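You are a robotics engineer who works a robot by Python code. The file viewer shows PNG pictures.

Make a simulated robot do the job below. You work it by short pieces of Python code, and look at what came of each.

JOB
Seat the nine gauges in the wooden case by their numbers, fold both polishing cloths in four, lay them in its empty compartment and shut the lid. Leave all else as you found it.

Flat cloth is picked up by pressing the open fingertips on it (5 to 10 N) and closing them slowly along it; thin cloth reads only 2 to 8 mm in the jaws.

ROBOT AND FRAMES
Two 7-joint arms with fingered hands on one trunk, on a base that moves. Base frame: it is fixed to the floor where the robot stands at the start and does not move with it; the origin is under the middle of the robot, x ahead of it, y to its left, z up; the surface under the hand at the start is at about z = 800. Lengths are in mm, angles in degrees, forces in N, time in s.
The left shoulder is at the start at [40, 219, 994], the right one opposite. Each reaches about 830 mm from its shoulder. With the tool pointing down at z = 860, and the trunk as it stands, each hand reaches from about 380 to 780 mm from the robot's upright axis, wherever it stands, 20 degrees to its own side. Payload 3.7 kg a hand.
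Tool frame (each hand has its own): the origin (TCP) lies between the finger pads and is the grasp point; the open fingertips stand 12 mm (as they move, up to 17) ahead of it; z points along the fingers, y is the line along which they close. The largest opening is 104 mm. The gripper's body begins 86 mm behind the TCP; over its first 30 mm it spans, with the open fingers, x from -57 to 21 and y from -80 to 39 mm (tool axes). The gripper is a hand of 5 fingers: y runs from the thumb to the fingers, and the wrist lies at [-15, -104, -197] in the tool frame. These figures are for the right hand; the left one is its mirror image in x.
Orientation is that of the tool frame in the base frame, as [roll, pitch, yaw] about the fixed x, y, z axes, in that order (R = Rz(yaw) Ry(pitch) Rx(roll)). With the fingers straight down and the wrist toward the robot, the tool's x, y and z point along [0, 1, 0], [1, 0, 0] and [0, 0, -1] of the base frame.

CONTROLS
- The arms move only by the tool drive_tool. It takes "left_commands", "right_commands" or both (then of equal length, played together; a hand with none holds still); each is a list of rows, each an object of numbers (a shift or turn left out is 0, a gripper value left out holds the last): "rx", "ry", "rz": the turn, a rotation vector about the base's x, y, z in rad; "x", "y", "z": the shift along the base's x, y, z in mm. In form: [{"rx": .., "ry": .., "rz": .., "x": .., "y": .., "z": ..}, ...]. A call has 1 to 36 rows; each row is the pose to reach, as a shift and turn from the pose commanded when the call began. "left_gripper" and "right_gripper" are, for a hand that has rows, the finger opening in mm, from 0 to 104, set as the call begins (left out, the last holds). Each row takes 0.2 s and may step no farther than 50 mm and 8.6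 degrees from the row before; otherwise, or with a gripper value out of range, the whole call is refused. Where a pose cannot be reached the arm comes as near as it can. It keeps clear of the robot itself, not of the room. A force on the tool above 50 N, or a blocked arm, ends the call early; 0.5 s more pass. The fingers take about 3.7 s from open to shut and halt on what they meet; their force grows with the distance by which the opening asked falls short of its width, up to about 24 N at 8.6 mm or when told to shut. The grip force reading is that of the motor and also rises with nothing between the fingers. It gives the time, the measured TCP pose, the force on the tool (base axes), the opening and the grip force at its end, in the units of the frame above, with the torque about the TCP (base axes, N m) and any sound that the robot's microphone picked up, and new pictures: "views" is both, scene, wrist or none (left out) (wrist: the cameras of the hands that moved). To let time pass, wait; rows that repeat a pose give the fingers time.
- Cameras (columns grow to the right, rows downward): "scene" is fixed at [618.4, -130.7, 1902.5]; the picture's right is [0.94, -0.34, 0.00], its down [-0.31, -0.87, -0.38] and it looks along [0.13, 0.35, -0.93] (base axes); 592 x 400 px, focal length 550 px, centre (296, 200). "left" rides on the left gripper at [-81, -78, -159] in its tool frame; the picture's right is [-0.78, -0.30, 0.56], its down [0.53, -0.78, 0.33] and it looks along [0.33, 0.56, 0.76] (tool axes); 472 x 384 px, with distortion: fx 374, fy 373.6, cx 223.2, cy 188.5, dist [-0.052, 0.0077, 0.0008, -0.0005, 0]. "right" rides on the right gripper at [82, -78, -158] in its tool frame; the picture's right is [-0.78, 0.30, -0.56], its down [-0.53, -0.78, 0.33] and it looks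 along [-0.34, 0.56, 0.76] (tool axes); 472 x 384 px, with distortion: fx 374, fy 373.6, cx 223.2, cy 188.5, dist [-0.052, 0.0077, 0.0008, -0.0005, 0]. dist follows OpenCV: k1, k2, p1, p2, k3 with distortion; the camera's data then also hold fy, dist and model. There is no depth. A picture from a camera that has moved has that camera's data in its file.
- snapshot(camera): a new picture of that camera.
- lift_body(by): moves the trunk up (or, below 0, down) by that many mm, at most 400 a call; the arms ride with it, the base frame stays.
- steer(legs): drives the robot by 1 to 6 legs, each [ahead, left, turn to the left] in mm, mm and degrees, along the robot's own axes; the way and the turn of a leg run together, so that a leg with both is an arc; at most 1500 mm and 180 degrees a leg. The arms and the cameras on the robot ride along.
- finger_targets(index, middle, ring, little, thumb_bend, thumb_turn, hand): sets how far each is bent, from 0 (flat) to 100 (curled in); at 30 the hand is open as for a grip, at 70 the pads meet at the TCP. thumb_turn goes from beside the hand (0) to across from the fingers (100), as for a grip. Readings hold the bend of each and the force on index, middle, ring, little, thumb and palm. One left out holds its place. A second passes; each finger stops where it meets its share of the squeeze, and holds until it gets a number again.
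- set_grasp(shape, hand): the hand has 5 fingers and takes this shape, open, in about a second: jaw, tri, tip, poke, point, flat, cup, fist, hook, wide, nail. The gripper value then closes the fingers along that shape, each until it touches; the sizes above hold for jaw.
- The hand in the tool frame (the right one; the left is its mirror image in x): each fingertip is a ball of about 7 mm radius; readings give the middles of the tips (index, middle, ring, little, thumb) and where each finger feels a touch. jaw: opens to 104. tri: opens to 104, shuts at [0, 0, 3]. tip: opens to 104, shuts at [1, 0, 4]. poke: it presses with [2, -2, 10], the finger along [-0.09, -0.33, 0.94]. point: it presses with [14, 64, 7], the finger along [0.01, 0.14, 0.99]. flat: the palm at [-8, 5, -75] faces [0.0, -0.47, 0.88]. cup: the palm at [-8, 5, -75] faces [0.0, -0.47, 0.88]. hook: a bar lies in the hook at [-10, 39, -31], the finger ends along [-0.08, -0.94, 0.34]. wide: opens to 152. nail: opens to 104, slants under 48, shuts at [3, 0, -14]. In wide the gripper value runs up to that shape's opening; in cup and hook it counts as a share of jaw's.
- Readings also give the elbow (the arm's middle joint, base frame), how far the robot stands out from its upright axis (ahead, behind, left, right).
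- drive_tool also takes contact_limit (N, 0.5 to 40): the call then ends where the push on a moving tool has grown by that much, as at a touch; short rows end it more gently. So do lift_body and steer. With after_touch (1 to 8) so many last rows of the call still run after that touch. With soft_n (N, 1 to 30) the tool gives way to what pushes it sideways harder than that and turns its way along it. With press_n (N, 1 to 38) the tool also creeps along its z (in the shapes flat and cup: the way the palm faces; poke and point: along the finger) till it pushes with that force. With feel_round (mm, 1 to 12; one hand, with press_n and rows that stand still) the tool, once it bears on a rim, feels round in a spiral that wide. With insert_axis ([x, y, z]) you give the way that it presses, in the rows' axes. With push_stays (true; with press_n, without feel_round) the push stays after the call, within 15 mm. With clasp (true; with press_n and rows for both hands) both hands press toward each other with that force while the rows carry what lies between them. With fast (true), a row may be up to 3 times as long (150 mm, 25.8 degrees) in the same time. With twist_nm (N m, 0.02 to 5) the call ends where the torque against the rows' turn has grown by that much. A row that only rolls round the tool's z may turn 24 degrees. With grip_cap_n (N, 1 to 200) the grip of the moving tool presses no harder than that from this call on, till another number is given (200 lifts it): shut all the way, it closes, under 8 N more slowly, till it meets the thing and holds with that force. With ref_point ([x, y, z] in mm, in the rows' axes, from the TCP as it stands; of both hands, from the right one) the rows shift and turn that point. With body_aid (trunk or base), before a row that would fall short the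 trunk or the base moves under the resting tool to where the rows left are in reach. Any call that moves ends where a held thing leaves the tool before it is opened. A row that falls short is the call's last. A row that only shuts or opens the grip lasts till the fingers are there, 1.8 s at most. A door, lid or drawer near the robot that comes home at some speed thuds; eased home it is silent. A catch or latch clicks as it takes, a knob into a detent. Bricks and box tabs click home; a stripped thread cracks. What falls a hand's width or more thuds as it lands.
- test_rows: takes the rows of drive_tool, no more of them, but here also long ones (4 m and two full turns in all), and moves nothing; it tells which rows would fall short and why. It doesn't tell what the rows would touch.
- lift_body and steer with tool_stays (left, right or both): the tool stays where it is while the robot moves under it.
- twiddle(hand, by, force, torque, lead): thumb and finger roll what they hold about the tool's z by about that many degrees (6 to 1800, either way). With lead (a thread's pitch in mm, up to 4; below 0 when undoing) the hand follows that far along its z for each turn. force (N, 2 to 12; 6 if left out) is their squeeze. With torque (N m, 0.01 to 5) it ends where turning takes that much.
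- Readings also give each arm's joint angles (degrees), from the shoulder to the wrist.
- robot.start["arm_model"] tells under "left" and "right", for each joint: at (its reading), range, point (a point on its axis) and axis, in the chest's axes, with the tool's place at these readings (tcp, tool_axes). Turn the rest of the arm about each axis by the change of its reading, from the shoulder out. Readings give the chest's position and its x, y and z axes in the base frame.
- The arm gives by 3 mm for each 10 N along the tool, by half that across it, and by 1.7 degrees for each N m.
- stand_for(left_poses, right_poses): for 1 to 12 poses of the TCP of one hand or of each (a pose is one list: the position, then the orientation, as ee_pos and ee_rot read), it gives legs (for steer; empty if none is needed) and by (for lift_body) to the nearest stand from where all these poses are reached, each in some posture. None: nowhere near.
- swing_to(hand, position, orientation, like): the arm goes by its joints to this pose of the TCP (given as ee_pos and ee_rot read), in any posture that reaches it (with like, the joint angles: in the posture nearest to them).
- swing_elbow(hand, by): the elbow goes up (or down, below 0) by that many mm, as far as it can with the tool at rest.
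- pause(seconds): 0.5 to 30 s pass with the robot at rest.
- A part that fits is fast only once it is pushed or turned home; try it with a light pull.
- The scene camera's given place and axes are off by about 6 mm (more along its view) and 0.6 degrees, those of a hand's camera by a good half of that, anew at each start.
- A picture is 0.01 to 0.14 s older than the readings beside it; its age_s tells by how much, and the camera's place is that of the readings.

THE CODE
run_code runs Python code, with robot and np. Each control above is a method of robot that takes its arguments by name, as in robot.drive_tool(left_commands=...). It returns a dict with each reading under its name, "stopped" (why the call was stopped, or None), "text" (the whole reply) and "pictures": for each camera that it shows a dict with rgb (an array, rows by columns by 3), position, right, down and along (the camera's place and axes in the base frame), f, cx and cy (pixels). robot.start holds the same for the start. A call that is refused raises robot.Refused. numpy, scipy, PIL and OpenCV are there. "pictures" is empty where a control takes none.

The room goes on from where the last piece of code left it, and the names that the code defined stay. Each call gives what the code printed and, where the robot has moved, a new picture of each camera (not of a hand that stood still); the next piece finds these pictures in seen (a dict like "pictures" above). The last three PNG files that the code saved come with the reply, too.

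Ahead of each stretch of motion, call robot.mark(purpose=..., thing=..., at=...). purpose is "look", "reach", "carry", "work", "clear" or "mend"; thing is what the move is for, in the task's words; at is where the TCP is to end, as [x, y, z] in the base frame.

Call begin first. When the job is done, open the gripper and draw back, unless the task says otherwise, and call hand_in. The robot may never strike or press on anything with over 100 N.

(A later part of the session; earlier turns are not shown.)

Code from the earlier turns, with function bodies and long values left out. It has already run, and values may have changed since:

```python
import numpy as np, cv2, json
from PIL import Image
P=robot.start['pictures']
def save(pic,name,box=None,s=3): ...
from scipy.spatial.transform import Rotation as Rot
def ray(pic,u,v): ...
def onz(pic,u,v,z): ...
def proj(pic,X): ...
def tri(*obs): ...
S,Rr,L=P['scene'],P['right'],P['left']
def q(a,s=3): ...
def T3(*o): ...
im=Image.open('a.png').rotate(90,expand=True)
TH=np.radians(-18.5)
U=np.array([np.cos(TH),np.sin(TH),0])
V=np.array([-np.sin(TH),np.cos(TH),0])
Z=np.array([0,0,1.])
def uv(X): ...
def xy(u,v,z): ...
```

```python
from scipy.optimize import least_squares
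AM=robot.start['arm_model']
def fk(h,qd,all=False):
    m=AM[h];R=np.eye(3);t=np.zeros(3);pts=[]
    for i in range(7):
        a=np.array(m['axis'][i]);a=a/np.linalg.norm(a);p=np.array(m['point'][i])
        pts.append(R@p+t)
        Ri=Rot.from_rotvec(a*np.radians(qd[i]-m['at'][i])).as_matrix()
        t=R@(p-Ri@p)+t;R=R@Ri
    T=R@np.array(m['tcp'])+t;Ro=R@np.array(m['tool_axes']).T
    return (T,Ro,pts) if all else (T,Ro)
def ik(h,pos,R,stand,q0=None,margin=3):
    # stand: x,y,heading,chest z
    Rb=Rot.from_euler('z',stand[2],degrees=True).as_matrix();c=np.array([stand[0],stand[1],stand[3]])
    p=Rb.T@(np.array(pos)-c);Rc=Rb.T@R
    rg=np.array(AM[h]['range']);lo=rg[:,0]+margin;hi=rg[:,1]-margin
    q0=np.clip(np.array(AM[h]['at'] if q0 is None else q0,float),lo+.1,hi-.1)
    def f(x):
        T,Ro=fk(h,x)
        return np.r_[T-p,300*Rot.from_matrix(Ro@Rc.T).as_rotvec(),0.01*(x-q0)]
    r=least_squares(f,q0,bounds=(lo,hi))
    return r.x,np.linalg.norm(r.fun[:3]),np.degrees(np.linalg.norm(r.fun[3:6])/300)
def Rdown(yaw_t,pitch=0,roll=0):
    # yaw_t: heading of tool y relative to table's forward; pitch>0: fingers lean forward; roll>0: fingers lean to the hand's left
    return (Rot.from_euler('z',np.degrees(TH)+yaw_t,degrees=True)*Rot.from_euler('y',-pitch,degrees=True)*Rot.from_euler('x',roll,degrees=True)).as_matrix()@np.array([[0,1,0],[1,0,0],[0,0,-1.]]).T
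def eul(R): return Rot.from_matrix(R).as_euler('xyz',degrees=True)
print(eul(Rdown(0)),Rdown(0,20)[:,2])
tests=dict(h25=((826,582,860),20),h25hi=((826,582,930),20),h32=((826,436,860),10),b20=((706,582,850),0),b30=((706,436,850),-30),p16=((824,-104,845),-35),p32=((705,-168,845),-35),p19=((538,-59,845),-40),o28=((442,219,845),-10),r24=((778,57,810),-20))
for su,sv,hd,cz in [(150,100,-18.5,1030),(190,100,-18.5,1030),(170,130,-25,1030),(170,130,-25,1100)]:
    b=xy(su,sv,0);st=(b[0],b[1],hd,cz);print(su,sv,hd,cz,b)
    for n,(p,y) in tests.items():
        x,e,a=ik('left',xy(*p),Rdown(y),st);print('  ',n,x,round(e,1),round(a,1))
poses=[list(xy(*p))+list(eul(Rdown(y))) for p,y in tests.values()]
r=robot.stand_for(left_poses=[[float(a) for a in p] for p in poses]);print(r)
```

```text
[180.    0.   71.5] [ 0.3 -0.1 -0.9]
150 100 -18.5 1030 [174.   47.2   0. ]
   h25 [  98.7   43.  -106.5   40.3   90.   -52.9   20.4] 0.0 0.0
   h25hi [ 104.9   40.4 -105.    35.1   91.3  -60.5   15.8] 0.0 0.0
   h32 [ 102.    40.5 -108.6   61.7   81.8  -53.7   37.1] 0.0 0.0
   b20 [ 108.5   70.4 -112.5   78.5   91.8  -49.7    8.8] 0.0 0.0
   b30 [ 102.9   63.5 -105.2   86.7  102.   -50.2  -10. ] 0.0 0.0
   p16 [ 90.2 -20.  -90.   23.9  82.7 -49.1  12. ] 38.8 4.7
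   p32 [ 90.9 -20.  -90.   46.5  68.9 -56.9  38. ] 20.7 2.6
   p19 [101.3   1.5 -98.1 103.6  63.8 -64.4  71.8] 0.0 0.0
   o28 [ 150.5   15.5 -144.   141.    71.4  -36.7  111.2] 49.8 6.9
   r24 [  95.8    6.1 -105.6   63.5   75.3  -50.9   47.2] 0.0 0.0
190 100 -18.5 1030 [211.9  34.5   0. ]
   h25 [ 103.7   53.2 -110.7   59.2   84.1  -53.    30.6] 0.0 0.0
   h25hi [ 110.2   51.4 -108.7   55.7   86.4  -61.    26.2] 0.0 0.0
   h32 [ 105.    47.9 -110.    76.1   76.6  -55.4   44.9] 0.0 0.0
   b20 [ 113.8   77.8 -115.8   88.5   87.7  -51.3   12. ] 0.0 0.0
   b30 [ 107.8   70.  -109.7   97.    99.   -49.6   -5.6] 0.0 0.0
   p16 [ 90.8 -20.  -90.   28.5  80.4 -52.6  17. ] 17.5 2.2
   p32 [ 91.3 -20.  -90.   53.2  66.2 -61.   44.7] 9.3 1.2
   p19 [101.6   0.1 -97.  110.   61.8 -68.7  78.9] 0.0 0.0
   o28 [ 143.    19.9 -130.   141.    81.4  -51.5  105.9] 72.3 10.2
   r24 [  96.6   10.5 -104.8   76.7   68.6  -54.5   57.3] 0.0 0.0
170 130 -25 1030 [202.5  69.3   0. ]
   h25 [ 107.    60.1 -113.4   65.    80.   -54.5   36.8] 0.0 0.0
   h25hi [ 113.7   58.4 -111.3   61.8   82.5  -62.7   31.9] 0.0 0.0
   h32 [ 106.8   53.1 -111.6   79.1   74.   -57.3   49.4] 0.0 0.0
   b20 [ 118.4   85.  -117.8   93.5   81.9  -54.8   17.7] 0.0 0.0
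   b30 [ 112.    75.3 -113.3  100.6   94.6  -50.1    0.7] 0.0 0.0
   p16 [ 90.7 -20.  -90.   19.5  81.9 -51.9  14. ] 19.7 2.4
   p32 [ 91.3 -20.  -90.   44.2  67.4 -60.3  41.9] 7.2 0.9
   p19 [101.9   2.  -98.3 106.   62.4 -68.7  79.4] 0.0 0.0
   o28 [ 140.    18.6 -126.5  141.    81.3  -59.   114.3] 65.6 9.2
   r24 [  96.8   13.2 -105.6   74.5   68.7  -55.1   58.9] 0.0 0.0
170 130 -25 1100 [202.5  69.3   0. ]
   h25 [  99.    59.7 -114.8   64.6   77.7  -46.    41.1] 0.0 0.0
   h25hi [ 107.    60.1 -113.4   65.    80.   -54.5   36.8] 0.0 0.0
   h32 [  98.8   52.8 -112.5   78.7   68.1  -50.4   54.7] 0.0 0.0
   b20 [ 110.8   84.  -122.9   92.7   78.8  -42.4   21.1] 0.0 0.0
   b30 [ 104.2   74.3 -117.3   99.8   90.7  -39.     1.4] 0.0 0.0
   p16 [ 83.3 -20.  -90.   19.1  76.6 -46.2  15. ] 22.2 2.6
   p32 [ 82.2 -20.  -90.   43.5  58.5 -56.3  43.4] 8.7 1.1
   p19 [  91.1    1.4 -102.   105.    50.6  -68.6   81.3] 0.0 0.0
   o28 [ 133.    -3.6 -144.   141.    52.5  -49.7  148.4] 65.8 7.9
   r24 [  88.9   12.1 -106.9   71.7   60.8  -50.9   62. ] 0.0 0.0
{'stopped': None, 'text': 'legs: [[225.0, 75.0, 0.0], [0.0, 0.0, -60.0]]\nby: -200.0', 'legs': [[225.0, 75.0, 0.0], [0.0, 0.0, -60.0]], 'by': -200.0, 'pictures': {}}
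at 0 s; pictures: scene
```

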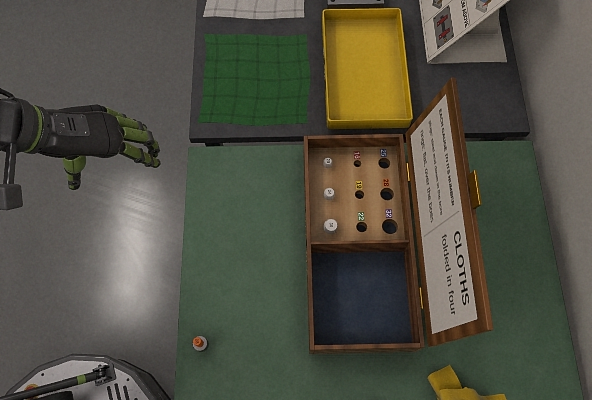

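```python
tests=dict(h25=((826,582,860),(10,25)),h25hi=((826,582,940),(25,)),b30=((706,436,850),(-40,)),p16=((824,-104,845),(-35,-20,-50)),p32=((705,-168,845),(-35,-20,-50)),p25=((645,-148,845),(-35,-50)),p19=((538,-59,845),(-40,-20)),r30=((611,-36,810),(-20,)))
for su,sv,hd,cz in [(150,50,-18.5,1030),(170,30,-18.5,1030),(150,50,-30,1030),(150,80,-35,1030),(150,100,-40,1030),(130,80,-40,1030),(160,60,-30,1030),(160,60,-30,980)]:
    b=xy(su,sv,0);st=(b[0],b[1],hd,cz);print(su,sv,hd,cz,b)
    for n,(p,ys) in tests.items():
        best=min([ik('left',xy(*p),Rdown(y),st)+(y,) for y in ys],key=lambda t:round(t[1],0))
        print('  ',n,best[0],round(best[1],1),best[3])
```

```text
150 50 -18.5 1030 [158.1  -0.2   0. ]
   h25 [  95.4   38.1 -102.9   21.9   94.2  -53.9   10.4] 0.0 25
   h25hi [ 101.9   30.9 -101.1    7.6   95.4  -62.2    1.3] 2.6 25
   b30 [ 97.8  64.2 -98.6  74.5 114.5 -58.  -36.1] 0.0 -40
   p16 [ 90.7 -20.  -90.1  17.   88.7 -51.5   2.8] 17.3 -35
   p32 [  98.5  -16.8 -103.5   49.5   84.8  -52.2   38. ] 0.0 -35
   p25 [ 101.3   -8.1 -102.3   73.6   74.4  -55.8   56.2] 0.0 -35
   p19 [100.5  10.7 -97.6 112.2  62.4 -65.1  70.9] 0.0 -40
   r30 [  97.1    9.3 -101.9  101.6   57.3  -69.1   82. ] 0.0 -20
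170 30 -18.5 1030 [170.7 -25.5   0. ]
   h25 [ 93.7  41.  -94.6  17.1 102.9 -56.3 -16.8] 0.0 10
   h25hi [ 104.1   39.4 -102.9   20.2   93.9  -62.1    5.8] 0.0 25
   b30 [  99.9   68.3 -101.    76.9  115.9  -58.4  -38.3] 0.0 -40
   p16 [ 92.8 -17.4 -98.1  21.3  96.7 -52.4   4.4] 0.0 -35
   p32 [ 100.   -10.5 -103.2   62.4   79.9  -53.    46.1] 0.0 -35
   p25 [ 101.5   -3.6 -101.3   82.8   70.7  -58.    61.2] 0.0 -35
   p19 [100.3  13.9 -97.  118.7  60.9 -67.3  73.7] 0.0 -40
   r30 [  96.8   13.1 -101.4  108.6   55.6  -71.6   84.5] 0.0 -20
150 50 -30 1030 [158.1  -0.2   0. ]
   h25 [ 100.9   63.9 -105.7   40.7   99.3  -52.9   -2.9] 0.0 10
   h25hi [ 113.2   60.7 -110.5   41.7   86.7  -62.9   17.9] 0.0 25
   b30 [ 114.2   83.7 -114.1   84.3  112.3  -58.3  -34.1] 0.0 -40
   p16 [  94.7   -0.1 -101.1   37.5   91.5  -51.3   17.2] 0.0 -35
   p32 [ 100.     0.9 -104.1   67.2   76.4  -55.    51.4] 0.0 -35
   p25 [ 101.3    6.9 -102.3   86.2   68.4  -60.6   65.4] 0.0 -35
   p19 [101.   22.8 -98.7 121.3  60.  -70.1  78.2] 0.0 -40
   r30 [  97.5   22.8 -102.8  111.7   55.   -74.2   88.6] 0.0 -20
150 80 -35 1030 [167.6  28.3   0. ]
   h25 [ 109.8   74.5 -113.6   55.3   92.2  -52.6    7.7] 0.0 10
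   h25hi [ 120.5   70.9 -113.7   55.6   79.1  -66.3   26.6] 0.0 25
   b30 [ 122.8   91.9 -118.7   92.   104.9  -60.4  -26.8] 0.0 -40
   p16 [  95.3    3.4 -102.5   40.3   89.5  -51.4   22.4] 0.0 -35
   p32 [ 100.1    2.4 -104.8   66.3   75.7  -56.1   54.2] 0.0 -35
   p25 [ 101.5    7.9 -103.    85.1   68.   -62.    68. ] 0.0 -35
   p19 [101.5  22.5 -99.2 120.3  59.8 -72.2  81.9] 0.0 -40
   r30 [  98.    23.2 -103.4  111.2   55.3  -76.3   92.1] 0.0 -20
150 100 -40 1030 [174.   47.2   0. ]
   h25 [ 117.9   83.9 -117.2   63.8   84.5  -55.6   13.1] 0.0 10
   h25hi [ 126.2   79.8 -113.6   63.9   72.   -71.2   30.2] 0.0 25
   b30 [ 128.3  100.7 -118.5   97.4   98.   -65.5  -22.3] 0.0 -40
   p16 [  96.3    8.9 -103.8   45.5   87.   -51.6   28.1] 0.0 -35
   p32 [ 100.3    6.  -105.3   67.9   74.3  -57.4   57.3] 0.0 -35
   p25 [ 101.6   10.9 -103.6   86.    67.2  -63.5   70.7] 0.0 -35
   p19 [101.9  24.3 -99.9 120.8  59.5 -74.1  85.1] 0.0 -40
   r30 [  98.4   25.6 -104.1  112.2   55.4  -78.2   95.1] 0.0 -20
130 80 -40 1030 [148.7  34.6   0. ]
   h25 [ 112.1   78.5 -114.7   51.6   92.5  -53.4    4.6] 0.0 10
   h25hi [ 123.    74.8 -114.1   52.1   77.3  -67.1   23.6] 0.0 25
   b30 [ 127.5   97.6 -119.3   89.9  101.9  -64.7  -27.9] 0.0 -40
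   p16 [  95.5   10.  -102.8   41.8   89.3  -51.3   22.3] 0.0 -35
   p32 [ 100.1    9.1 -105.3   68.    75.   -56.2   54.1] 0.0 -35
   p25 [ 101.4   14.6 -103.7   86.5   67.5  -62.1   67.7] 0.0 -35
   p19 [ 102.    29.3 -100.5  121.4   59.7  -71.9   81.2] 0.0 -40
   r30 [  98.5   29.9 -104.5  112.3   55.1  -75.8   91.5] 0.0 -20
160 60 -30 1030 [170.8   6.1   0. ]
   h25 [ 104.1   67.3 -109.1   48.9   96.4  -52.2    2.7] 0.0 10
   h25hi [ 115.7   63.8 -111.9   49.4   83.9  -63.8   22.7] 0.0 25
   b30 [ 116.2   85.3 -115.5   88.3  110.1  -58.   -31.1] 0.0 -40
   p16 [  95.2   -0.3 -101.8   40.    90.2  -51.2   20.5] 0.0 -35
   p32 [ 100.2   -0.5 -104.2   67.4   75.9  -55.5   53.3] 0.0 -35
   p25 [ 101.4    5.1 -102.3   86.2   68.1  -61.3   67. ] 0.0 -35
   p19 [101.1  20.3 -98.4 121.2  59.8 -71.3  80.3] 0.0 -40
   r30 [  97.5   20.7 -102.7  111.9   55.   -75.5   90.5] 0.0 -20
160 60 -30 980 [170.8   6.1   0. ]
   h25 [ 109.8   65.8 -107.8   46.4   94.7  -58.9    1.4] 0.0 10
   h25hi [ 119.8   59.9 -110.4   43.    84.5  -69.2   18.3] 0.0 25
   b30 [ 120.4   84.3 -111.4   87.   109.3  -66.   -28.4] 0.0 -40
   p16 [ 99.5  -1.1 -99.8  37.9  93.  -55.9  18. ] 0.0 -35
   p32 [ 105.2   -0.6 -102.3   66.1   81.7  -58.6   49.7] 0.0 -35
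   p25 [ 107.4    5.2 -100.8   85.    75.4  -62.9   63.6] 0.0 -35
   p19 [109.2  20.7 -96.3 120.   69.6 -70.6  77.7] 0.0 -40
   r30 [ 105.    21.  -101.2  111.8   63.4  -75.7   88.3] 0.0 -20
at 0 s; pictures: none, as the robot has not moved
```

```python
from scipy.spatial.transform import Slerp
from scipy.ndimage import gaussian_filter1d
ST=dict(robot.start);DB=[]
def keep(r,tag=''):
    for k,v in r.items():
        if k not in('pictures',): ST[k]=v
    for k,p in r.get('pictures',{}).items():
        p=dict(p);p['cam']=k;p['tag']=tag
        if k!='scene': p['ee']=(np.array(ST[k+'_ee_pos']),np.array(ST[k+'_ee_rot']));p['q']=ST[k+'_joint angles']
        p['id']=len(DB);DB.append(p);LAST[k]=p
    return r
LAST={}
keep(robot.start,'start')
def pose(h): return np.array(ST[h+'_ee_pos'],float),Rot.from_euler('xyz',ST[h+'_ee_rot'],degrees=True).as_matrix()
def dense(h,wps,v=42,w=7.5,rnd=25):
    p0,R0=pose(h);ps=[p0];Rs=[R0]
    for wp in wps:
        ps.append(np.array(wp[0],float));Rs.append(Rs[-1] if wp[1] is None else wp[1])
    PP=[p0];QQ=[Rot.from_matrix(R0).as_quat()];VV=[wps[0][2] if len(wps[0])>2 else v]
    for i in range(1,len(ps)):
        ang=np.degrees(Rot.from_matrix(Rs[i]@Rs[i-1].T).magnitude())
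        n=int(max(2,np.linalg.norm(ps[i]-ps[i-1]),ang*5));sl=Slerp([0,1],Rot.from_matrix([Rs[i-1],Rs[i]]))
        vv=wps[i-1][2] if len(wps[i-1])>2 else v
        for t in np.linspace(0,1,n+1)[1:]:
            PP.append(ps[i-1]*(1-t)+ps[i]*t);qq=sl(t).as_quat();QQ.append(qq if qq@QQ[-1]>0 else -qq);VV.append(vv)
    PP=np.array(PP);QQ=np.array(QQ);VV=np.array(VV,float)
    if rnd and len(wps)>1:
        def sm(A):
            k=min(len(A)-1,int(rnd*2));B=np.r_[2*A[0]-A[k:0:-1],A,2*A[-1]-A[-2:-k-2:-1]]
            return gaussian_filter1d(B,min(rnd/2,k/4),axis=0)[k:-k]
        PP=sm(PP);QQ=sm(QQ)
    RR=Rot.from_quat(QQ)
    dt=np.maximum(np.linalg.norm(np.diff(PP,axis=0),axis=1)/VV[1:],np.degrees((RR[1:]*RR[:-1].inv()).magnitude())/w)+1e-9
    return PP,RR,np.r_[0,np.cumsum(dt)]
def sample(h,D,n):
    PP,RR,T=D;p0,R0=pose(h)
    wts=np.ones(n)
    if n>=4: wts[0]=wts[-1]=0.5
    s=np.cumsum(wts)/wts.sum()*T[-1];s[-1]=T[-1]
    Pn=np.stack([np.interp(s,T,PP[:,k]) for k in range(3)],1);Rn=Slerp(T,RR)(np.minimum(s,T[-1]))
    rv=(Rn*Rot.from_matrix(R0).inv()).as_rotvec();d=Pn-p0
    return [dict(x=float(a[0]),y=float(a[1]),z=float(a[2]),rx=float(b[0]),ry=float(b[1]),rz=float(b[2])) for a,b in zip(d,rv)]
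def rows(left=None,right=None,v=42,w=7.5,rnd=25,hold=0,nmin=1):
    Ds={h:dense(h,wp,v,w,rnd) for h,wp in (('left',left),('right',right)) if wp}
    T=max(D[2][-1] for D in Ds.values());n=max(nmin,int(np.ceil(T-1e-3)),1)
    if n>=3:n+=1
    out={}
    for h,D in Ds.items():
        r=sample(h,D,n);out[h+'_commands']=r+[r[-1]]*hold
    return out
def show(h):
    print(h,'uv',uv(ST[h+'_ee_pos']),'rot',np.array(ST[h+'_ee_rot']),'F',np.array(ST[h+'_wrist_force']),'gap',ST[h+'_finger_gap'],'gF',ST[h+'_finger_force'],'ff',ST[h+'_finger forces'],'q',np.array(ST[h+'_joint angles']).round(0))
def go(left=None,right=None,lg=None,rg=None,v=42,w=7.5,rnd=25,hold=0,nmin=1,views=None,tag='',test=False,**kw):
    c=rows(left,right,v,w,rnd,hold,nmin)
    if test: print(robot.test_rows(**c)['text']);return
    if lg is not None:kw['left_gripper']=float(lg)
    if rg is not None:kw['right_gripper']=float(rg)
    if views:kw['views']=views
    r=keep(robot.drive_tool(**c,**kw),tag)
    print('t',r['time'],'rows',len(list(c.values())[0]),'stopped:',r['stopped'],{k:r[k] for k in r if 'sound' in k or 'heard' in k or 'short' in k})
    for h,wp in (('left',left),('right',right)):
        if wp: show(h)
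    return r
def mark(p,t,at): robot.mark(purpose=p,thing=t,at=[float(a) for a in at])
def snap(c,tag=''): keep(robot.snapshot(camera=c),tag);return LAST[c]
tgt=np.array([489,68,925.])
go(left=[(tgt+[0,0,60],Rdown(-12)),(tgt,None)],test=True)
mark('reach','plug gauge 28',[489,68,842])
r=keep(robot.set_grasp(shape='tri',hand='left'))
print(r['text'])
r=go(left=[(tgt+[0,0,60],Rdown(-12)),(tgt,None)],lg=50,views='both',tag='over28')
print(r['text'])
save(LAST['left'],'a.png',s=3)
```

```text
every row is in reach
left fingertips at the last pose, as now bent (base frame): [[535.0, 33.0, 923.0], [544.0, 47.0, 922.0], [554.0, 61.0, 926.0], [559.0, 76.0, 945.0], [437.0, 98.0, 924.0]]
time: 0.9
left_ee_pos: [479.6, 273.2, 1178.0]
left_ee_rot: [-179.8, 0.2, 90.3]
left_wrist_force: [-0.1, 0.1, 0.0]
left_torque: [-0.01, -0.02, 0.0]
left_finger_gap: 102.0
left_finger_force: 0.0
left_shape: tri
left_bend: [31.0, 30.0, 92.0, 92.0, 30.0, 97.0]
left_finger forces: [0.0, 0.1, 0.0, 0.1, 0.0, 0.0]
left_fingertips: [[-8.2, 57.2, 3.2], [8.8, 59.1, 3.9], [25.0, -8.6, -50.5], [35.9, -9.2, -55.6], [-0.1, -58.5, 2.2]]
left_joint angles: [142.6, 42.7, -96.5, 73.6, 99.9, -97.3, 31.3]
left_elbow: [191.9, 420.0, 1189.1]
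right_ee_pos: [459.0, -181.5, 1143.7]
right_ee_rot: [179.9, -0.1, 89.6]
right_wrist_force: [-0.1, -0.1, 0.0]
right_torque: [0.01, -0.01, 0.0]
right_finger_gap: 103.6
right_finger_force: 0.0
right_shape: jaw
right_bend: [30.0, 30.0, 30.0, 30.0, 30.0, 97.0]
right_finger forces: [0.0, 0.1, 0.1, 0.0, 0.2, 0.1]
right_fingertips: [[5.6, 57.4, 3.0], [-10.8, 58.7, 3.9], [-27.8, 58.8, 0.2], [-43.5, 56.5, -19.0], [0.5, -58.7, 1.6]]
right_joint angles: [136.3, 39.0, -87.4, 87.7, -83.3, 98.7, -130.2]
right_elbow: [219.0, -403.1, 1182.1]
trunk travel left (down, up): [-231.0, 240.0]
robot x, y, heading: [-0.1, -1.5, 0.0]
stands out: [550.0, 430.0, 490.0, 470.0]
chest position: [1.1, 0.3, 993.7]
chest axes: [[1.0, 0.0, -0.001], [0.0, 1.0, -0.0003], [0.001, 0.0003, 1.0]]
t 4.0 rows 10 stopped: None {}
left uv [441.  219.1 926.5] rot [179.8   0.1  59.6] F [-0.2  0.  -0.1] gap 49.2 gF 0.0 ff [0.0, 0.1, 0.0, 0.0, 0.0, 0.1] q [117.  38. -99. 107.  88. -62.  43.]
time: 4.0
left_ee_pos: [487.7, 67.9, 926.5]
left_ee_rot: [179.8, 0.1, 59.6]
left_wrist_force: [-0.2, 0.0, -0.1]
left_torque: [0.01, -0.03, 0.02]
left_finger_gap: 49.2
left_finger_force: 0.0
left_shape: tri
left_bend: [51.0, 51.0, 95.0, 96.0, 51.0, 100.0]
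left_finger forces: [0.0, 0.1, 0.0, 0.0, 0.0, 0.1]
left_fingertips: [[-7.9, 31.4, 3.5], [8.5, 31.9, 4.5], [24.4, -7.1, -54.3], [36.9, -8.1, -62.2], [0.0, -33.0, 3.3]]
left_joint angles: [116.8, 37.9, -99.1, 107.1, 87.8, -62.4, 43.3]
left_elbow: [276.1, 398.0, 1110.8]
right_ee_pos: [459.0, -182.2, 1143.7]
right_ee_rot: [179.9, -0.2, 89.5]
right_wrist_force: [0.0, -0.1, 0.1]
right_torque: [0.01, 0.0, 0.0]
right_finger_gap: 103.6
right_finger_force: 0.1
right_shape: jaw
right_bend: [30.0, 30.0, 30.0, 30.0, 30.0, 97.0]
right_finger forces: [0.1, 0.0, 0.1, 0.0, 0.1, 0.1]
right_fingertips: [[5.6, 57.4, 3.0], [-10.8, 58.7, 3.9], [-27.8, 58.8, 0.2], [-43.5, 56.5, -19.0], [0.5, -58.7, 1.6]]
right_joint angles: [136.3, 39.1, -87.4, 87.9, -83.3, 98.6, -130.1]
right_elbow: [217.9, -404.2, 1183.0]
left joints allow a turn about the tool's z of: [130.0, -160.0]
trunk travel left (down, up): [-231.0, 240.0]
robot x, y, heading: [-0.1, -1.5, 0.0]
stands out: [550.0, 420.0, 460.0, 470.0]
chest position: [1.4, -0.2, 994.3]
chest axes: [[1.0, 0.0, -0.0014], [0.0, 1.0, 0.0002], [0.0014, -0.0002, 1.0]]
at 4 s; pictures: scene, left, a.png
```

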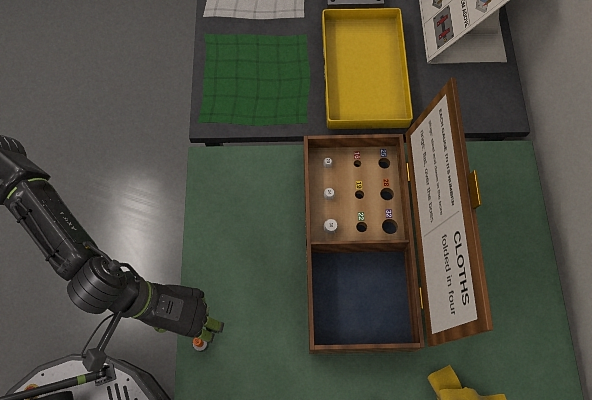

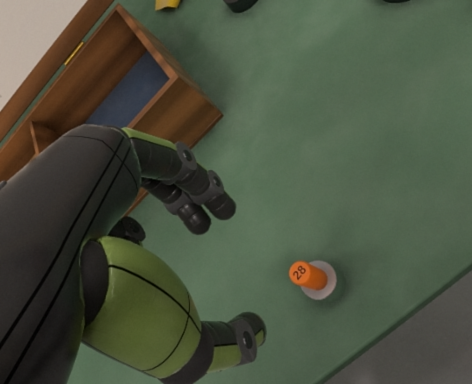

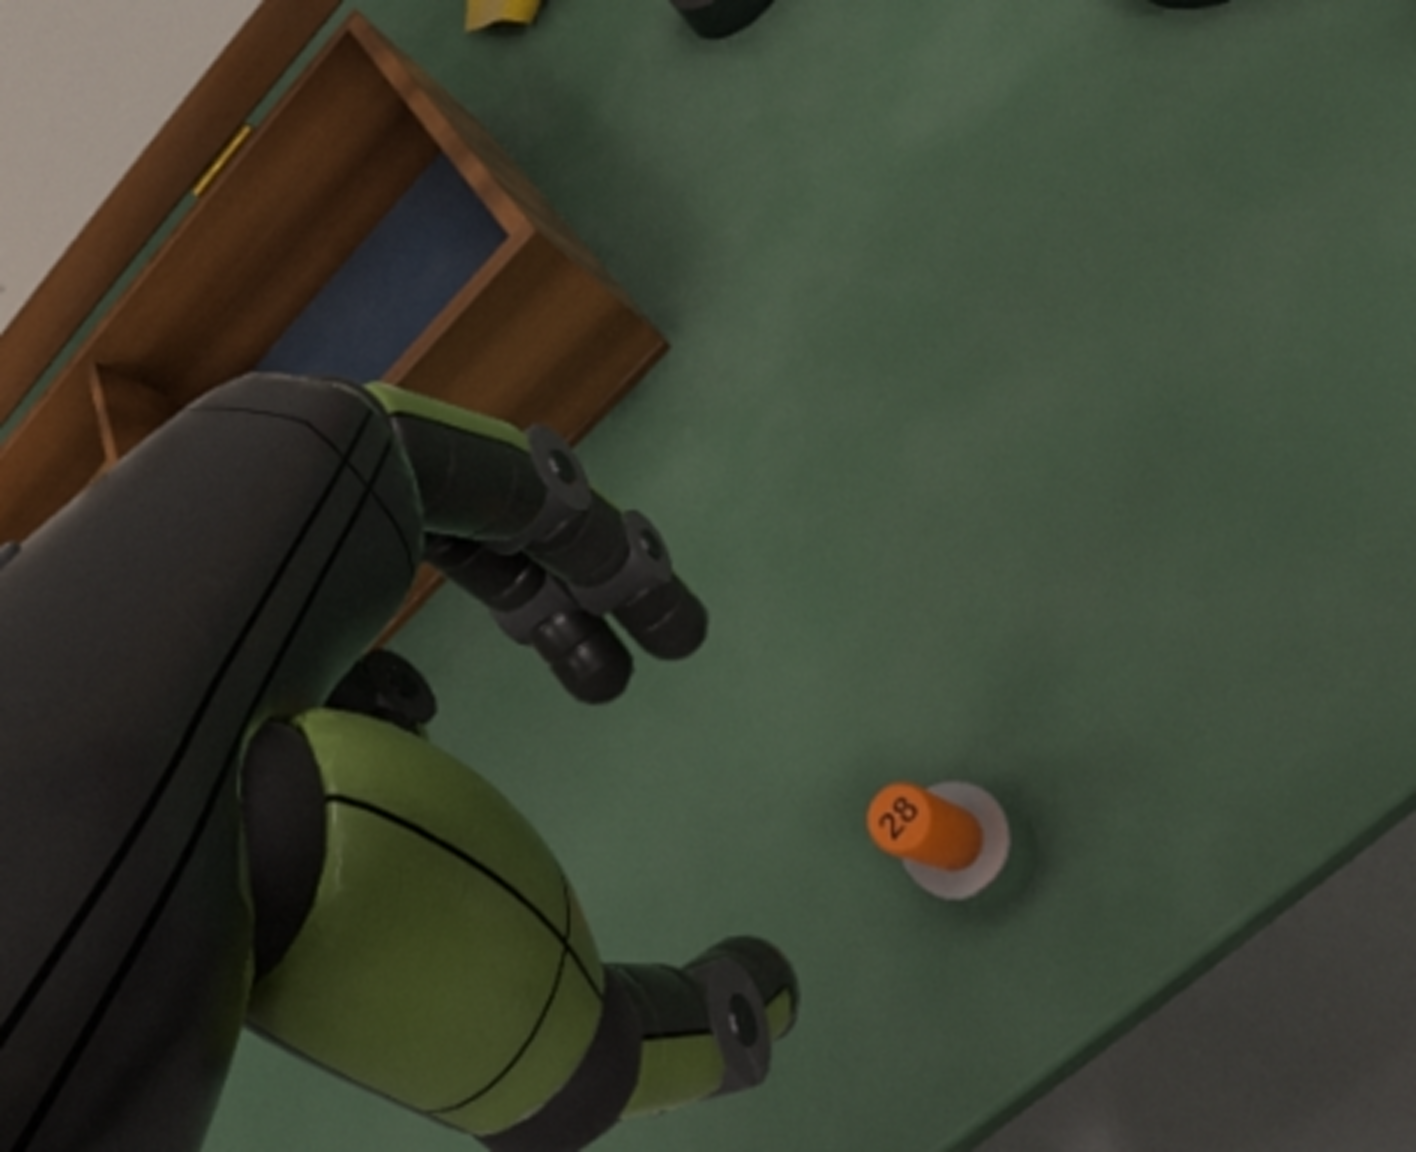

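```python
from scipy.ndimage import map_coordinates, gaussian_filter
def circ(c,r,n=72,a=None):
    a=np.linspace(0,2*np.pi,n,endpoint=False) if a is None else a
    return np.array(c)+r*np.stack([np.cos(a),np.sin(a),0*a],1)
def edges(pic,c,r,wid=2.5,n=72,sig=0.6,sign=0):
    im=gaussian_filter(pic['rgb'].astype(float),(sig,sig,0))
    p=proj(pic,circ(c,r,n));t=np.roll(p,-1,0)-np.roll(p,1,0);nr=np.stack([t[:,1],-t[:,0]],1);nr/=np.linalg.norm(nr,axis=1)[:,None]
    if np.mean(np.sum(nr*(p-p.mean(0)),1))<0:nr=-nr
    s=np.arange(-wid,wid+.01,.1);pts=p[:,None,:]+s[None,:,None]*nr[:,None,:]
    prof=np.stack([map_coordinates(im[...,k],[pts[...,1],pts[...,0]],order=3,mode='nearest') for k in range(3)],-1)
    g=np.gradient(prof,axis=1)*10
    m=np.linalg.norm(g,axis=2) if sign==0 else np.maximum(sign*g.sum(2)/1.73,0)
    i=m.argmax(1);ok=(i>1)&(i<len(s)-2)&(p[:,0]>2)&(p[:,1]>2)&(p[:,0]<im.shape[1]-3)&(p[:,1]<im.shape[0]-3)
    return pts[np.arange(n),i],m.max(1)*ok
def onzs(pic,pts,z):
    pts=np.asarray(pts,float)
    if 'dist' in pic:
        K=np.array([[pic['f'],0,pic['cx']],[0,pic['fy'],pic['cy']],[0,0,1]])
        p=cv2.undistortPoints(pts.reshape(-1,1,2),K,np.array(pic['dist']))[:,0]
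    else: p=(pts-[pic['cx'],pic['cy']])/pic['f']
    d=p[:,:1]*pic['right']+p[:,1:]*pic['down']+pic['along'];o=np.array(pic['position'])
    return o+d*((z-o[2])/d[:,2])[:,None]
def fitc(pic,c,r,wid=3,sign=0,fixr=False,thr=0.35,mask=None):
    c=np.array(c,float)
    for it,w_ in enumerate((wid,max(1.5,wid*.6),1.5)):
        e,m=edges(pic,c,r,w_,sign=sign);ok=m>thr*np.percentile(m,80)
        if mask is not None: ok&=mask(e)
        X=onzs(pic,e[ok],c[2]);r0=r
        f=lambda x:np.r_[np.linalg.norm(X[:,:2]-x[:2],axis=1)-(r0 if fixr else x[2]),1e-3*(x[2]-r0)]
        s=least_squares(f,[c[0],c[1],r],loss='cauchy',f_scale=0.25);c[:2]=s.x[:2];r=r0 if fixr else s.x[2]
    return c,r,float(np.median(abs(s.fun))),e[ok]
def draw(pic,name,curves=(),pts=(),box=None,s=4):
    im=pic['rgb'];box=box or (0,0,im.shape[1],im.shape[0]);box=(max(0,int(box[0])),max(0,int(box[1])),int(box[2]),int(box[3]))
    im=cv2.resize(np.ascontiguousarray(im[box[1]:box[3],box[0]:box[2]]),None,fx=s,fy=s,interpolation=cv2.INTER_CUBIC)
    tf=lambda p:((np.array(p)-box[:2]+0.5)*s-0.5)
    for c in curves: cv2.polylines(im,[(tf(c)*16).astype(np.int32)],True,(0,255,255),1,cv2.LINE_AA,4)
    for p in pts: cv2.circle(im,tuple(int(a) for a in tf(p)*16),24,(255,0,0),-1,cv2.LINE_AA,4)
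    if name: Image.fromarray(im).save(name)
    return im
def tips(h):
    p,R=pose(h);return p+np.array(ST[h+'_fingertips'])@R.T
def ball(pic,c,r):
    d=c-pic['position'];d/=np.linalg.norm(d);a=np.cross(d,[0,0,1.]);a/=np.linalg.norm(a);b=np.cross(d,a);t=np.linspace(0,2*np.pi,40)
    return proj(pic,c+r*(np.cos(t)[:,None]*a+np.sin(t)[:,None]*b))
L1=LAST['left'];S1=LAST['scene']
c1,r1,e1,E1=fitc(L1,onz(L1,q(955),q(840),822),14,sign=-1);print(c1,r1,e1, 'z for r=14:',L1['position'][2]-(L1['position'][2]-822)*14/r1)
c2,r2,e2,E2=fitc(L1,onz(L1,q(899),q(819),850),7.5);print(c2,r2,e2)
print('top tri',T3((S,594,1022),(L1,899,819)),'steel',T3((S,600,1031),(L1,955,840)))
print('FR top',T3((S,929,1049),(L1,533,229)),T3((Rr,209,285),(L1,533,229)))
print('BR top',T3((S,1271,1040),(L1,353,12)),T3((Rr,507,128),(L1,353,12)))
print('FR bot',T3((Rr,170,368),(L1,669,346)))
draw(L1,'a.png',[proj(L1,circ(c1,r1)),proj(L1,circ(c2,r2))]+[ball(L1,t,7) for t in tips('left')],list(E1),box=(150,150,380,384),s=5)
save(S1,'b.png',(60,240,260,400),s=6)
```

```text
[483.1  58.7 822. ] 13.793697106650095 0.10409135887761511 z for r=14: 818.081445196327
[484.9  59.4 850. ] 7.437503292290497 0.07162810351585414
top tri (array([491.3,  64.6, 837.1]), [3.9, 3.9]) steel (array([489.6,  63.7, 805.9]), [3.9, 3.9])
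FR top (array([681.7, -26.5, 875.8]), [4.1, 4.1]) (array([693.1, -38.1, 862.3]), [5.6, 5.6])
BR top (array([878.1, -91.6, 878.1]), [4.2, 4.2]) (array([ 889.4, -105.1,  868.3]), [6.8, 6.8])
FR bot (array([695.9, -38. , 778.9]), [4.7, 4.7])
at 4 s; pictures: a.png, b.png
```

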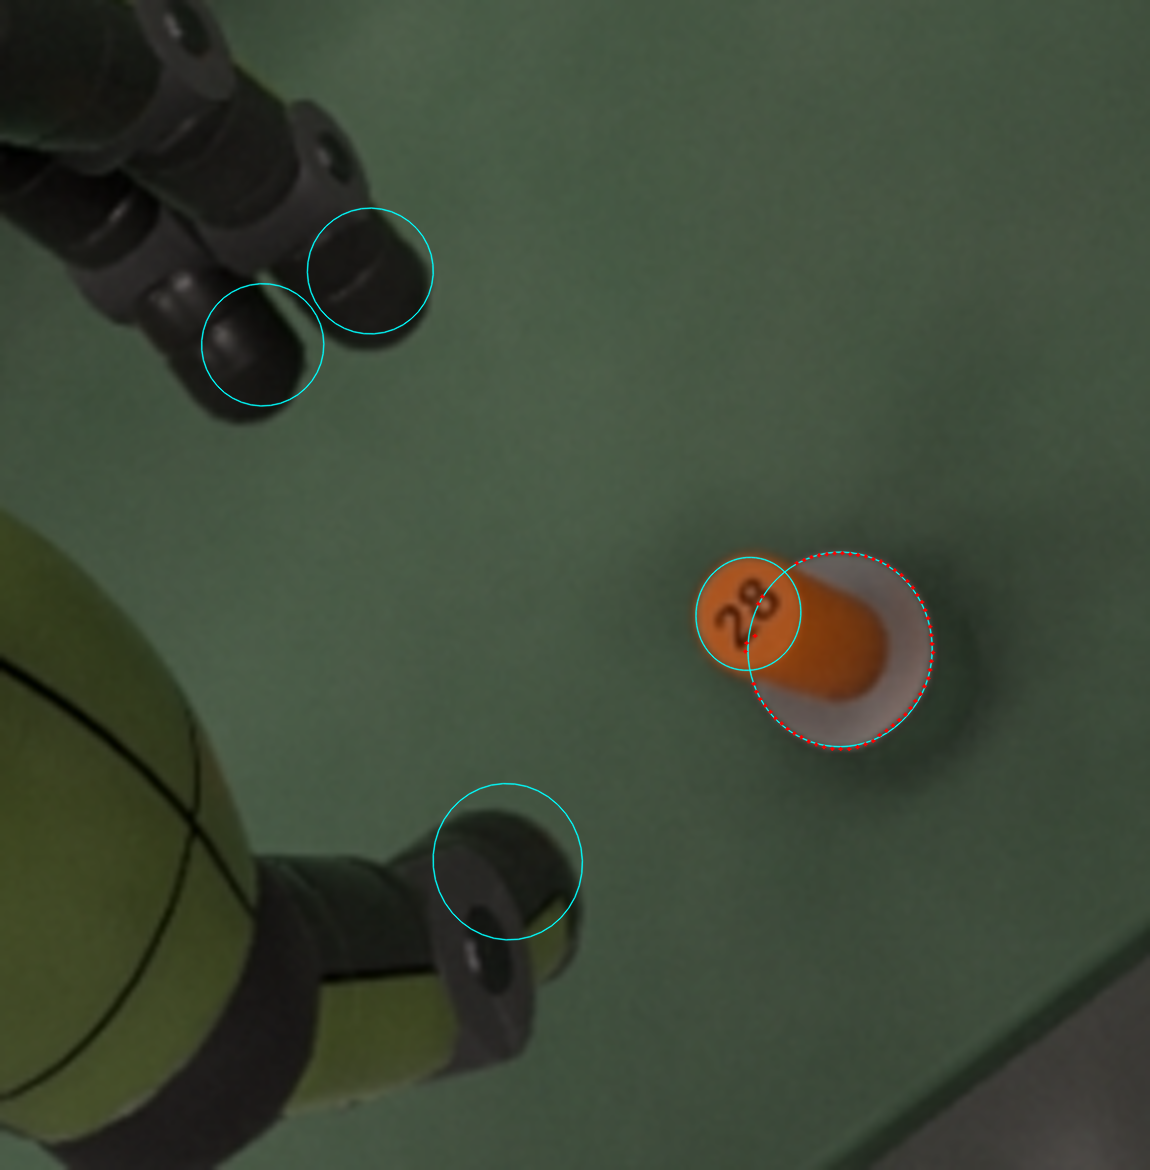

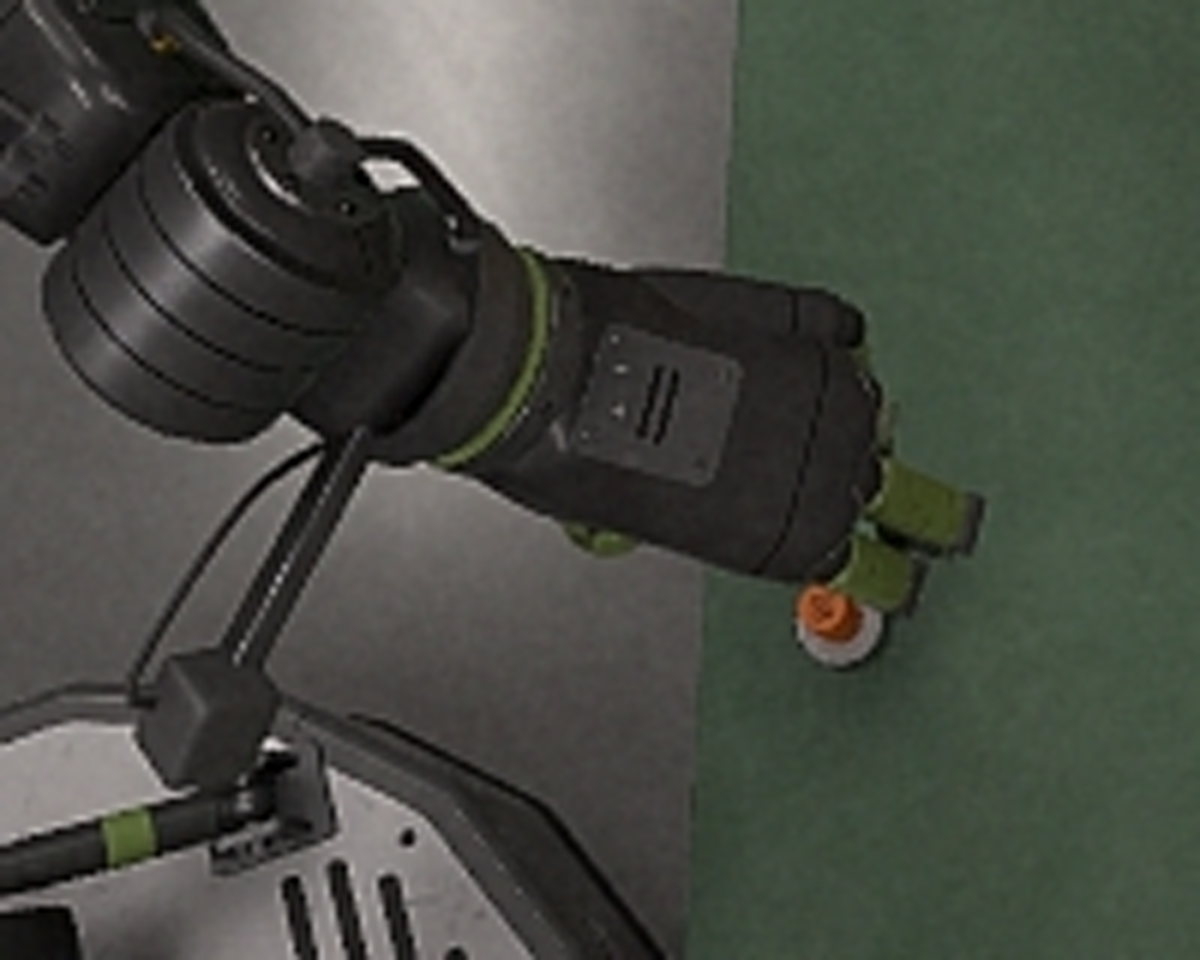

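```python
r=go(left=[([486,59,875],Rdown(-12),30),([486,59,846],None,15)],lg=36,views='wrist',tag='at28')
L2=LAST['left']
c1b,r1b,e1,E1=fitc(L2,[484.6,59,818],14,wid=5,sign=-1);print(c1b,r1b,e1, 'z for r=14:',L2['position'][2]-(L2['position'][2]-818)*14/r1b)
c2b,r2b,e2,E2=fitc(L2,[484.6,59,851],7.5,wid=5);print(c2b,r2b,e2)
print(ST['left_fingertips'])
draw(L2,'a.png',[proj(L2,circ(c1b,r1b)),proj(L2,circ(c2b,r2b))]+[ball(L2,t,7) for t in tips('left')],box=(150,170,340,360),s=6)
```

```text
t 5.3 rows 5 stopped: None {}
left uv [441.8 210.5 846.2] rot [-179.9    0.    59.5] F [-0.3 -0.1  0. ] gap 35.3 gF 0.1 ff [0.0, 0.1, 0.0, 0.0, 0.0, 0.0] q [ 110.   37. -104.  111.   76.  -56.   51.]
[484.6  59.7 818. ] 14.30821161572944 0.0482772013917554 z for r=14: 822.0044514928138
[484.2  59.9 851. ] 7.3424544892701835 0.09462926989813436
[[-7.9, 25.3, 3.4], [9.1, 24.1, 4.9], [24.4, -7.1, -54.3], [36.5, -8.0, -61.9], [0.3, -26.2, 2.9]]
at 5 s; pictures: scene, left, a.png
```

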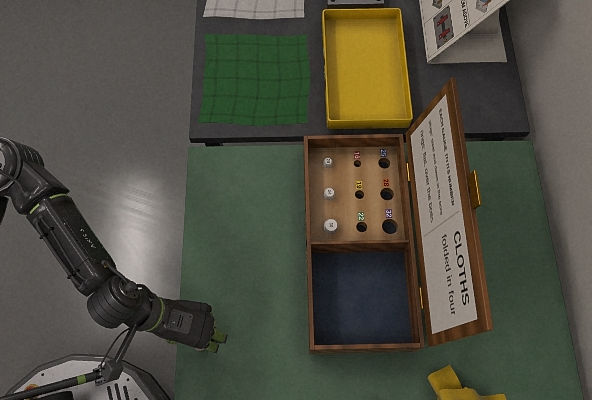

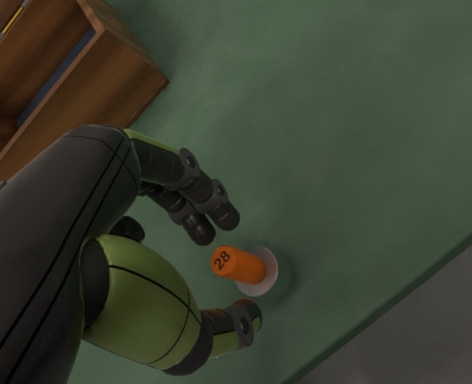

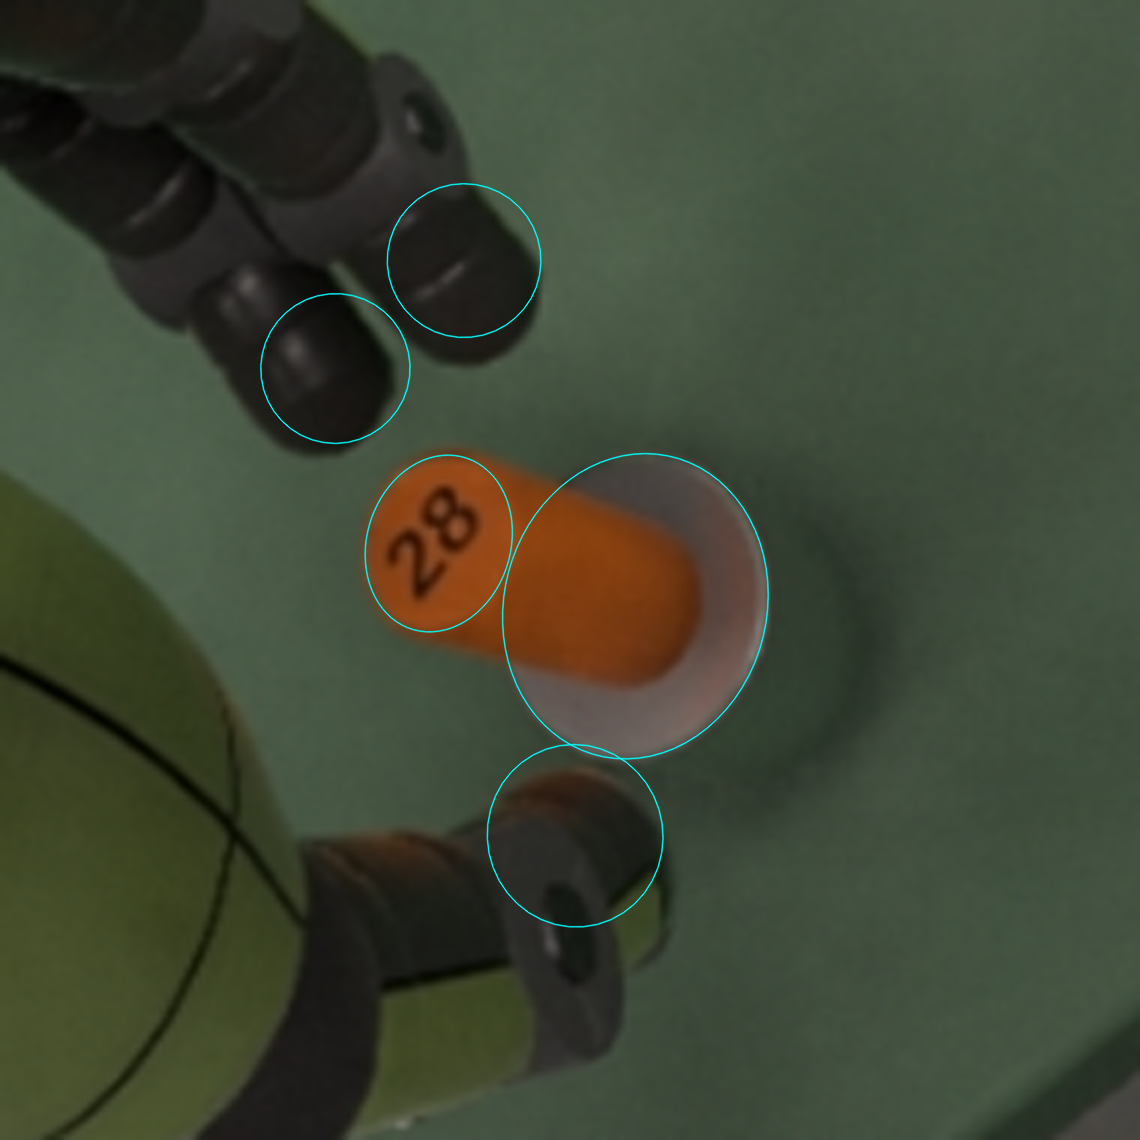

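```python
p,R=pose('left')
r=go(left=[(p,None)],lg=0,hold=1,grip_cap_n=18,views='wrist',tag='grip28')
print(ST['left_fingertips'],[ (k,r[k]) for k in r if 'touch' in k])
L3=LAST['left']
if ST['left_finger_gap']>9:
    mark('carry','plug gauge 28',[945,215,905])
    r=go(left=[(p+[0,0,30],None,20),(p+[0,0,130],None)],views='wrist',tag='lift28')
    print(ST['left_fingertips'])
    L4=LAST['left']
    a=np.hstack([draw(x,None,box=(170,190,320,340),s=5) for x in (L2,L3,L4)]);Image.fromarray(a).save('a.png')
```

```text
t 7.6 rows 2 stopped: None {}
left uv [442.8 210.7 846.7] rot [180.    0.   59.6] F [ 0.  -0.3  0.5] gap 5.0 gF 14.0 ff [10.5, 1.7, 0.1, 0.0, 10.7, 0.0] q [ 110.   37. -104.  111.   76.  -56.   51.]
[[-9.7, 11.5, 4.8], [9.9, -0.1, 1.3], [24.4, -8.1, -62.7], [35.8, -7.5, -68.8], [1.7, -9.9, 1.7]] [('left_touch', [[-8.2, 7.8, 4.4], [3.1, 0.1, 1.0], None, None, [-1.3, -6.3, 2.0]])]
at 8 s; pictures: scene, left
```

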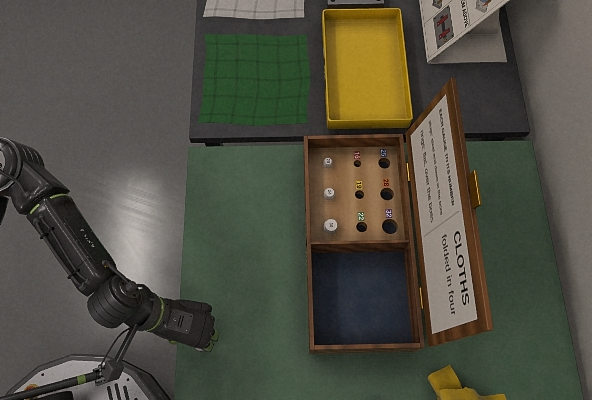

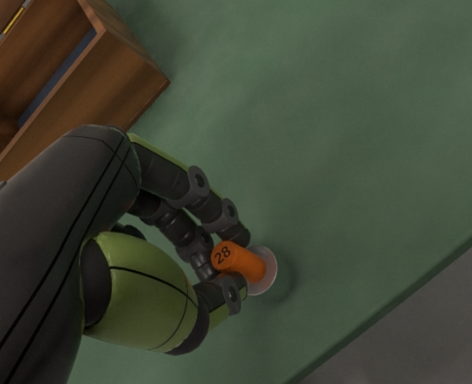

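```python
a=np.hstack([draw(x,None,box=(180,200,310,330),s=6) for x in (L2,L3)]);Image.fromarray(a).save('a.png')
c1c,r1c,e1,E1=fitc(L3,[484.6,59,820],14,wid=4,sign=-1,mask=lambda e:(e[:,0]>248));print(c1c,r1c,e1)
c2c,r2c,e2,E2=fitc(L3,[484.6,61,851],7.4,wid=5,fixr=True);print(c2c,r2c,e2)
print(fitc(L2,[484.6,59,820],14,wid=4,sign=-1,mask=lambda e:(e[:,0]>248))[:3])
print(ST['text'])
```

```text
[485.3  58.9 820. ] 14.304179342042424 0.05553342044738763
[483.5  61.9 851. ] 7.4 0.23655835291572425
(array([483.5,  59.3, 820. ]), np.float64(14.185152779903797), 0.05182032531057601)
time: 7.6
left_ee_pos: [486.8, 59.3, 846.7]
left_ee_rot: [180.0, 0.0, 59.6]
left_wrist_force: [0.0, -0.3, 0.5]
left_mean force: [-0.15, -0.23, 0.32]
left_torque: [0.0, -0.04, 0.03]
left_finger_gap: 5.0
left_finger_force: 14.0
left_shape: tri
left_bend: [65.0, 72.0, 100.0, 100.0, 66.0, 100.0]
left_finger forces: [10.5, 1.7, 0.1, 0.0, 10.7, 0.0]
left_fingertips: [[-9.7, 11.5, 4.8], [9.9, -0.1, 1.3], [24.4, -8.1, -62.7], [35.8, -7.5, -68.8], [1.7, -9.9, 1.7]]
left_touch: [[-8.2, 7.8, 4.4], [3.1, 0.1, 1.0], -, -, [-1.3, -6.3, 2.0]]
left_joint angles: [109.8, 37.0, -104.4, 111.2, 75.6, -56.1, 51.3]
left_elbow: [291.0, 394.9, 1079.2]
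right_ee_pos: [459.0, -182.2, 1143.7]
right_ee_rot: [179.9, -0.2, 89.6]
right_wrist_force: [-0.2, 0.1, 0.0]
right_mean force: [-0.05, -0.04, -0.05]
right_torque: [0.0, -0.03, -0.02]
right_finger_gap: 103.6
right_finger_force: 0.0
right_shape: jaw
right_bend: [30.0, 30.0, 30.0, 30.0, 30.0, 97.0]
right_finger forces: [0.0, 0.1, 0.0, 0.0, 0.0, 0.1]
right_fingertips: [[5.6, 57.4, 3.0], [-10.8, 58.7, 3.9], [-27.8, 58.8, 0.2], [-43.5, 56.5, -19.0], [0.5, -58.7, 1.6]]
right_joint angles: [136.4, 39.0, -87.4, 87.6, -83.2, 98.7, -130.2]
right_elbow: [218.2, -403.1, 1181.9]
left joints allow a turn about the tool's z of: [180.0, -160.0]
trunk travel left (down, up): [-231.0, 240.0]
robot x, y, heading: [-0.1, -1.5, 0.0]
stands out: [540.0, 430.0, 460.0, 470.0]
chest position: [1.4, -0.1, 993.3]
chest axes: [[1.0, 0.0, -0.0014], [0.0, 1.0, 0.0003], [0.0014, -0.0003, 1.0]]
at 8 s; pictures: a.png
```

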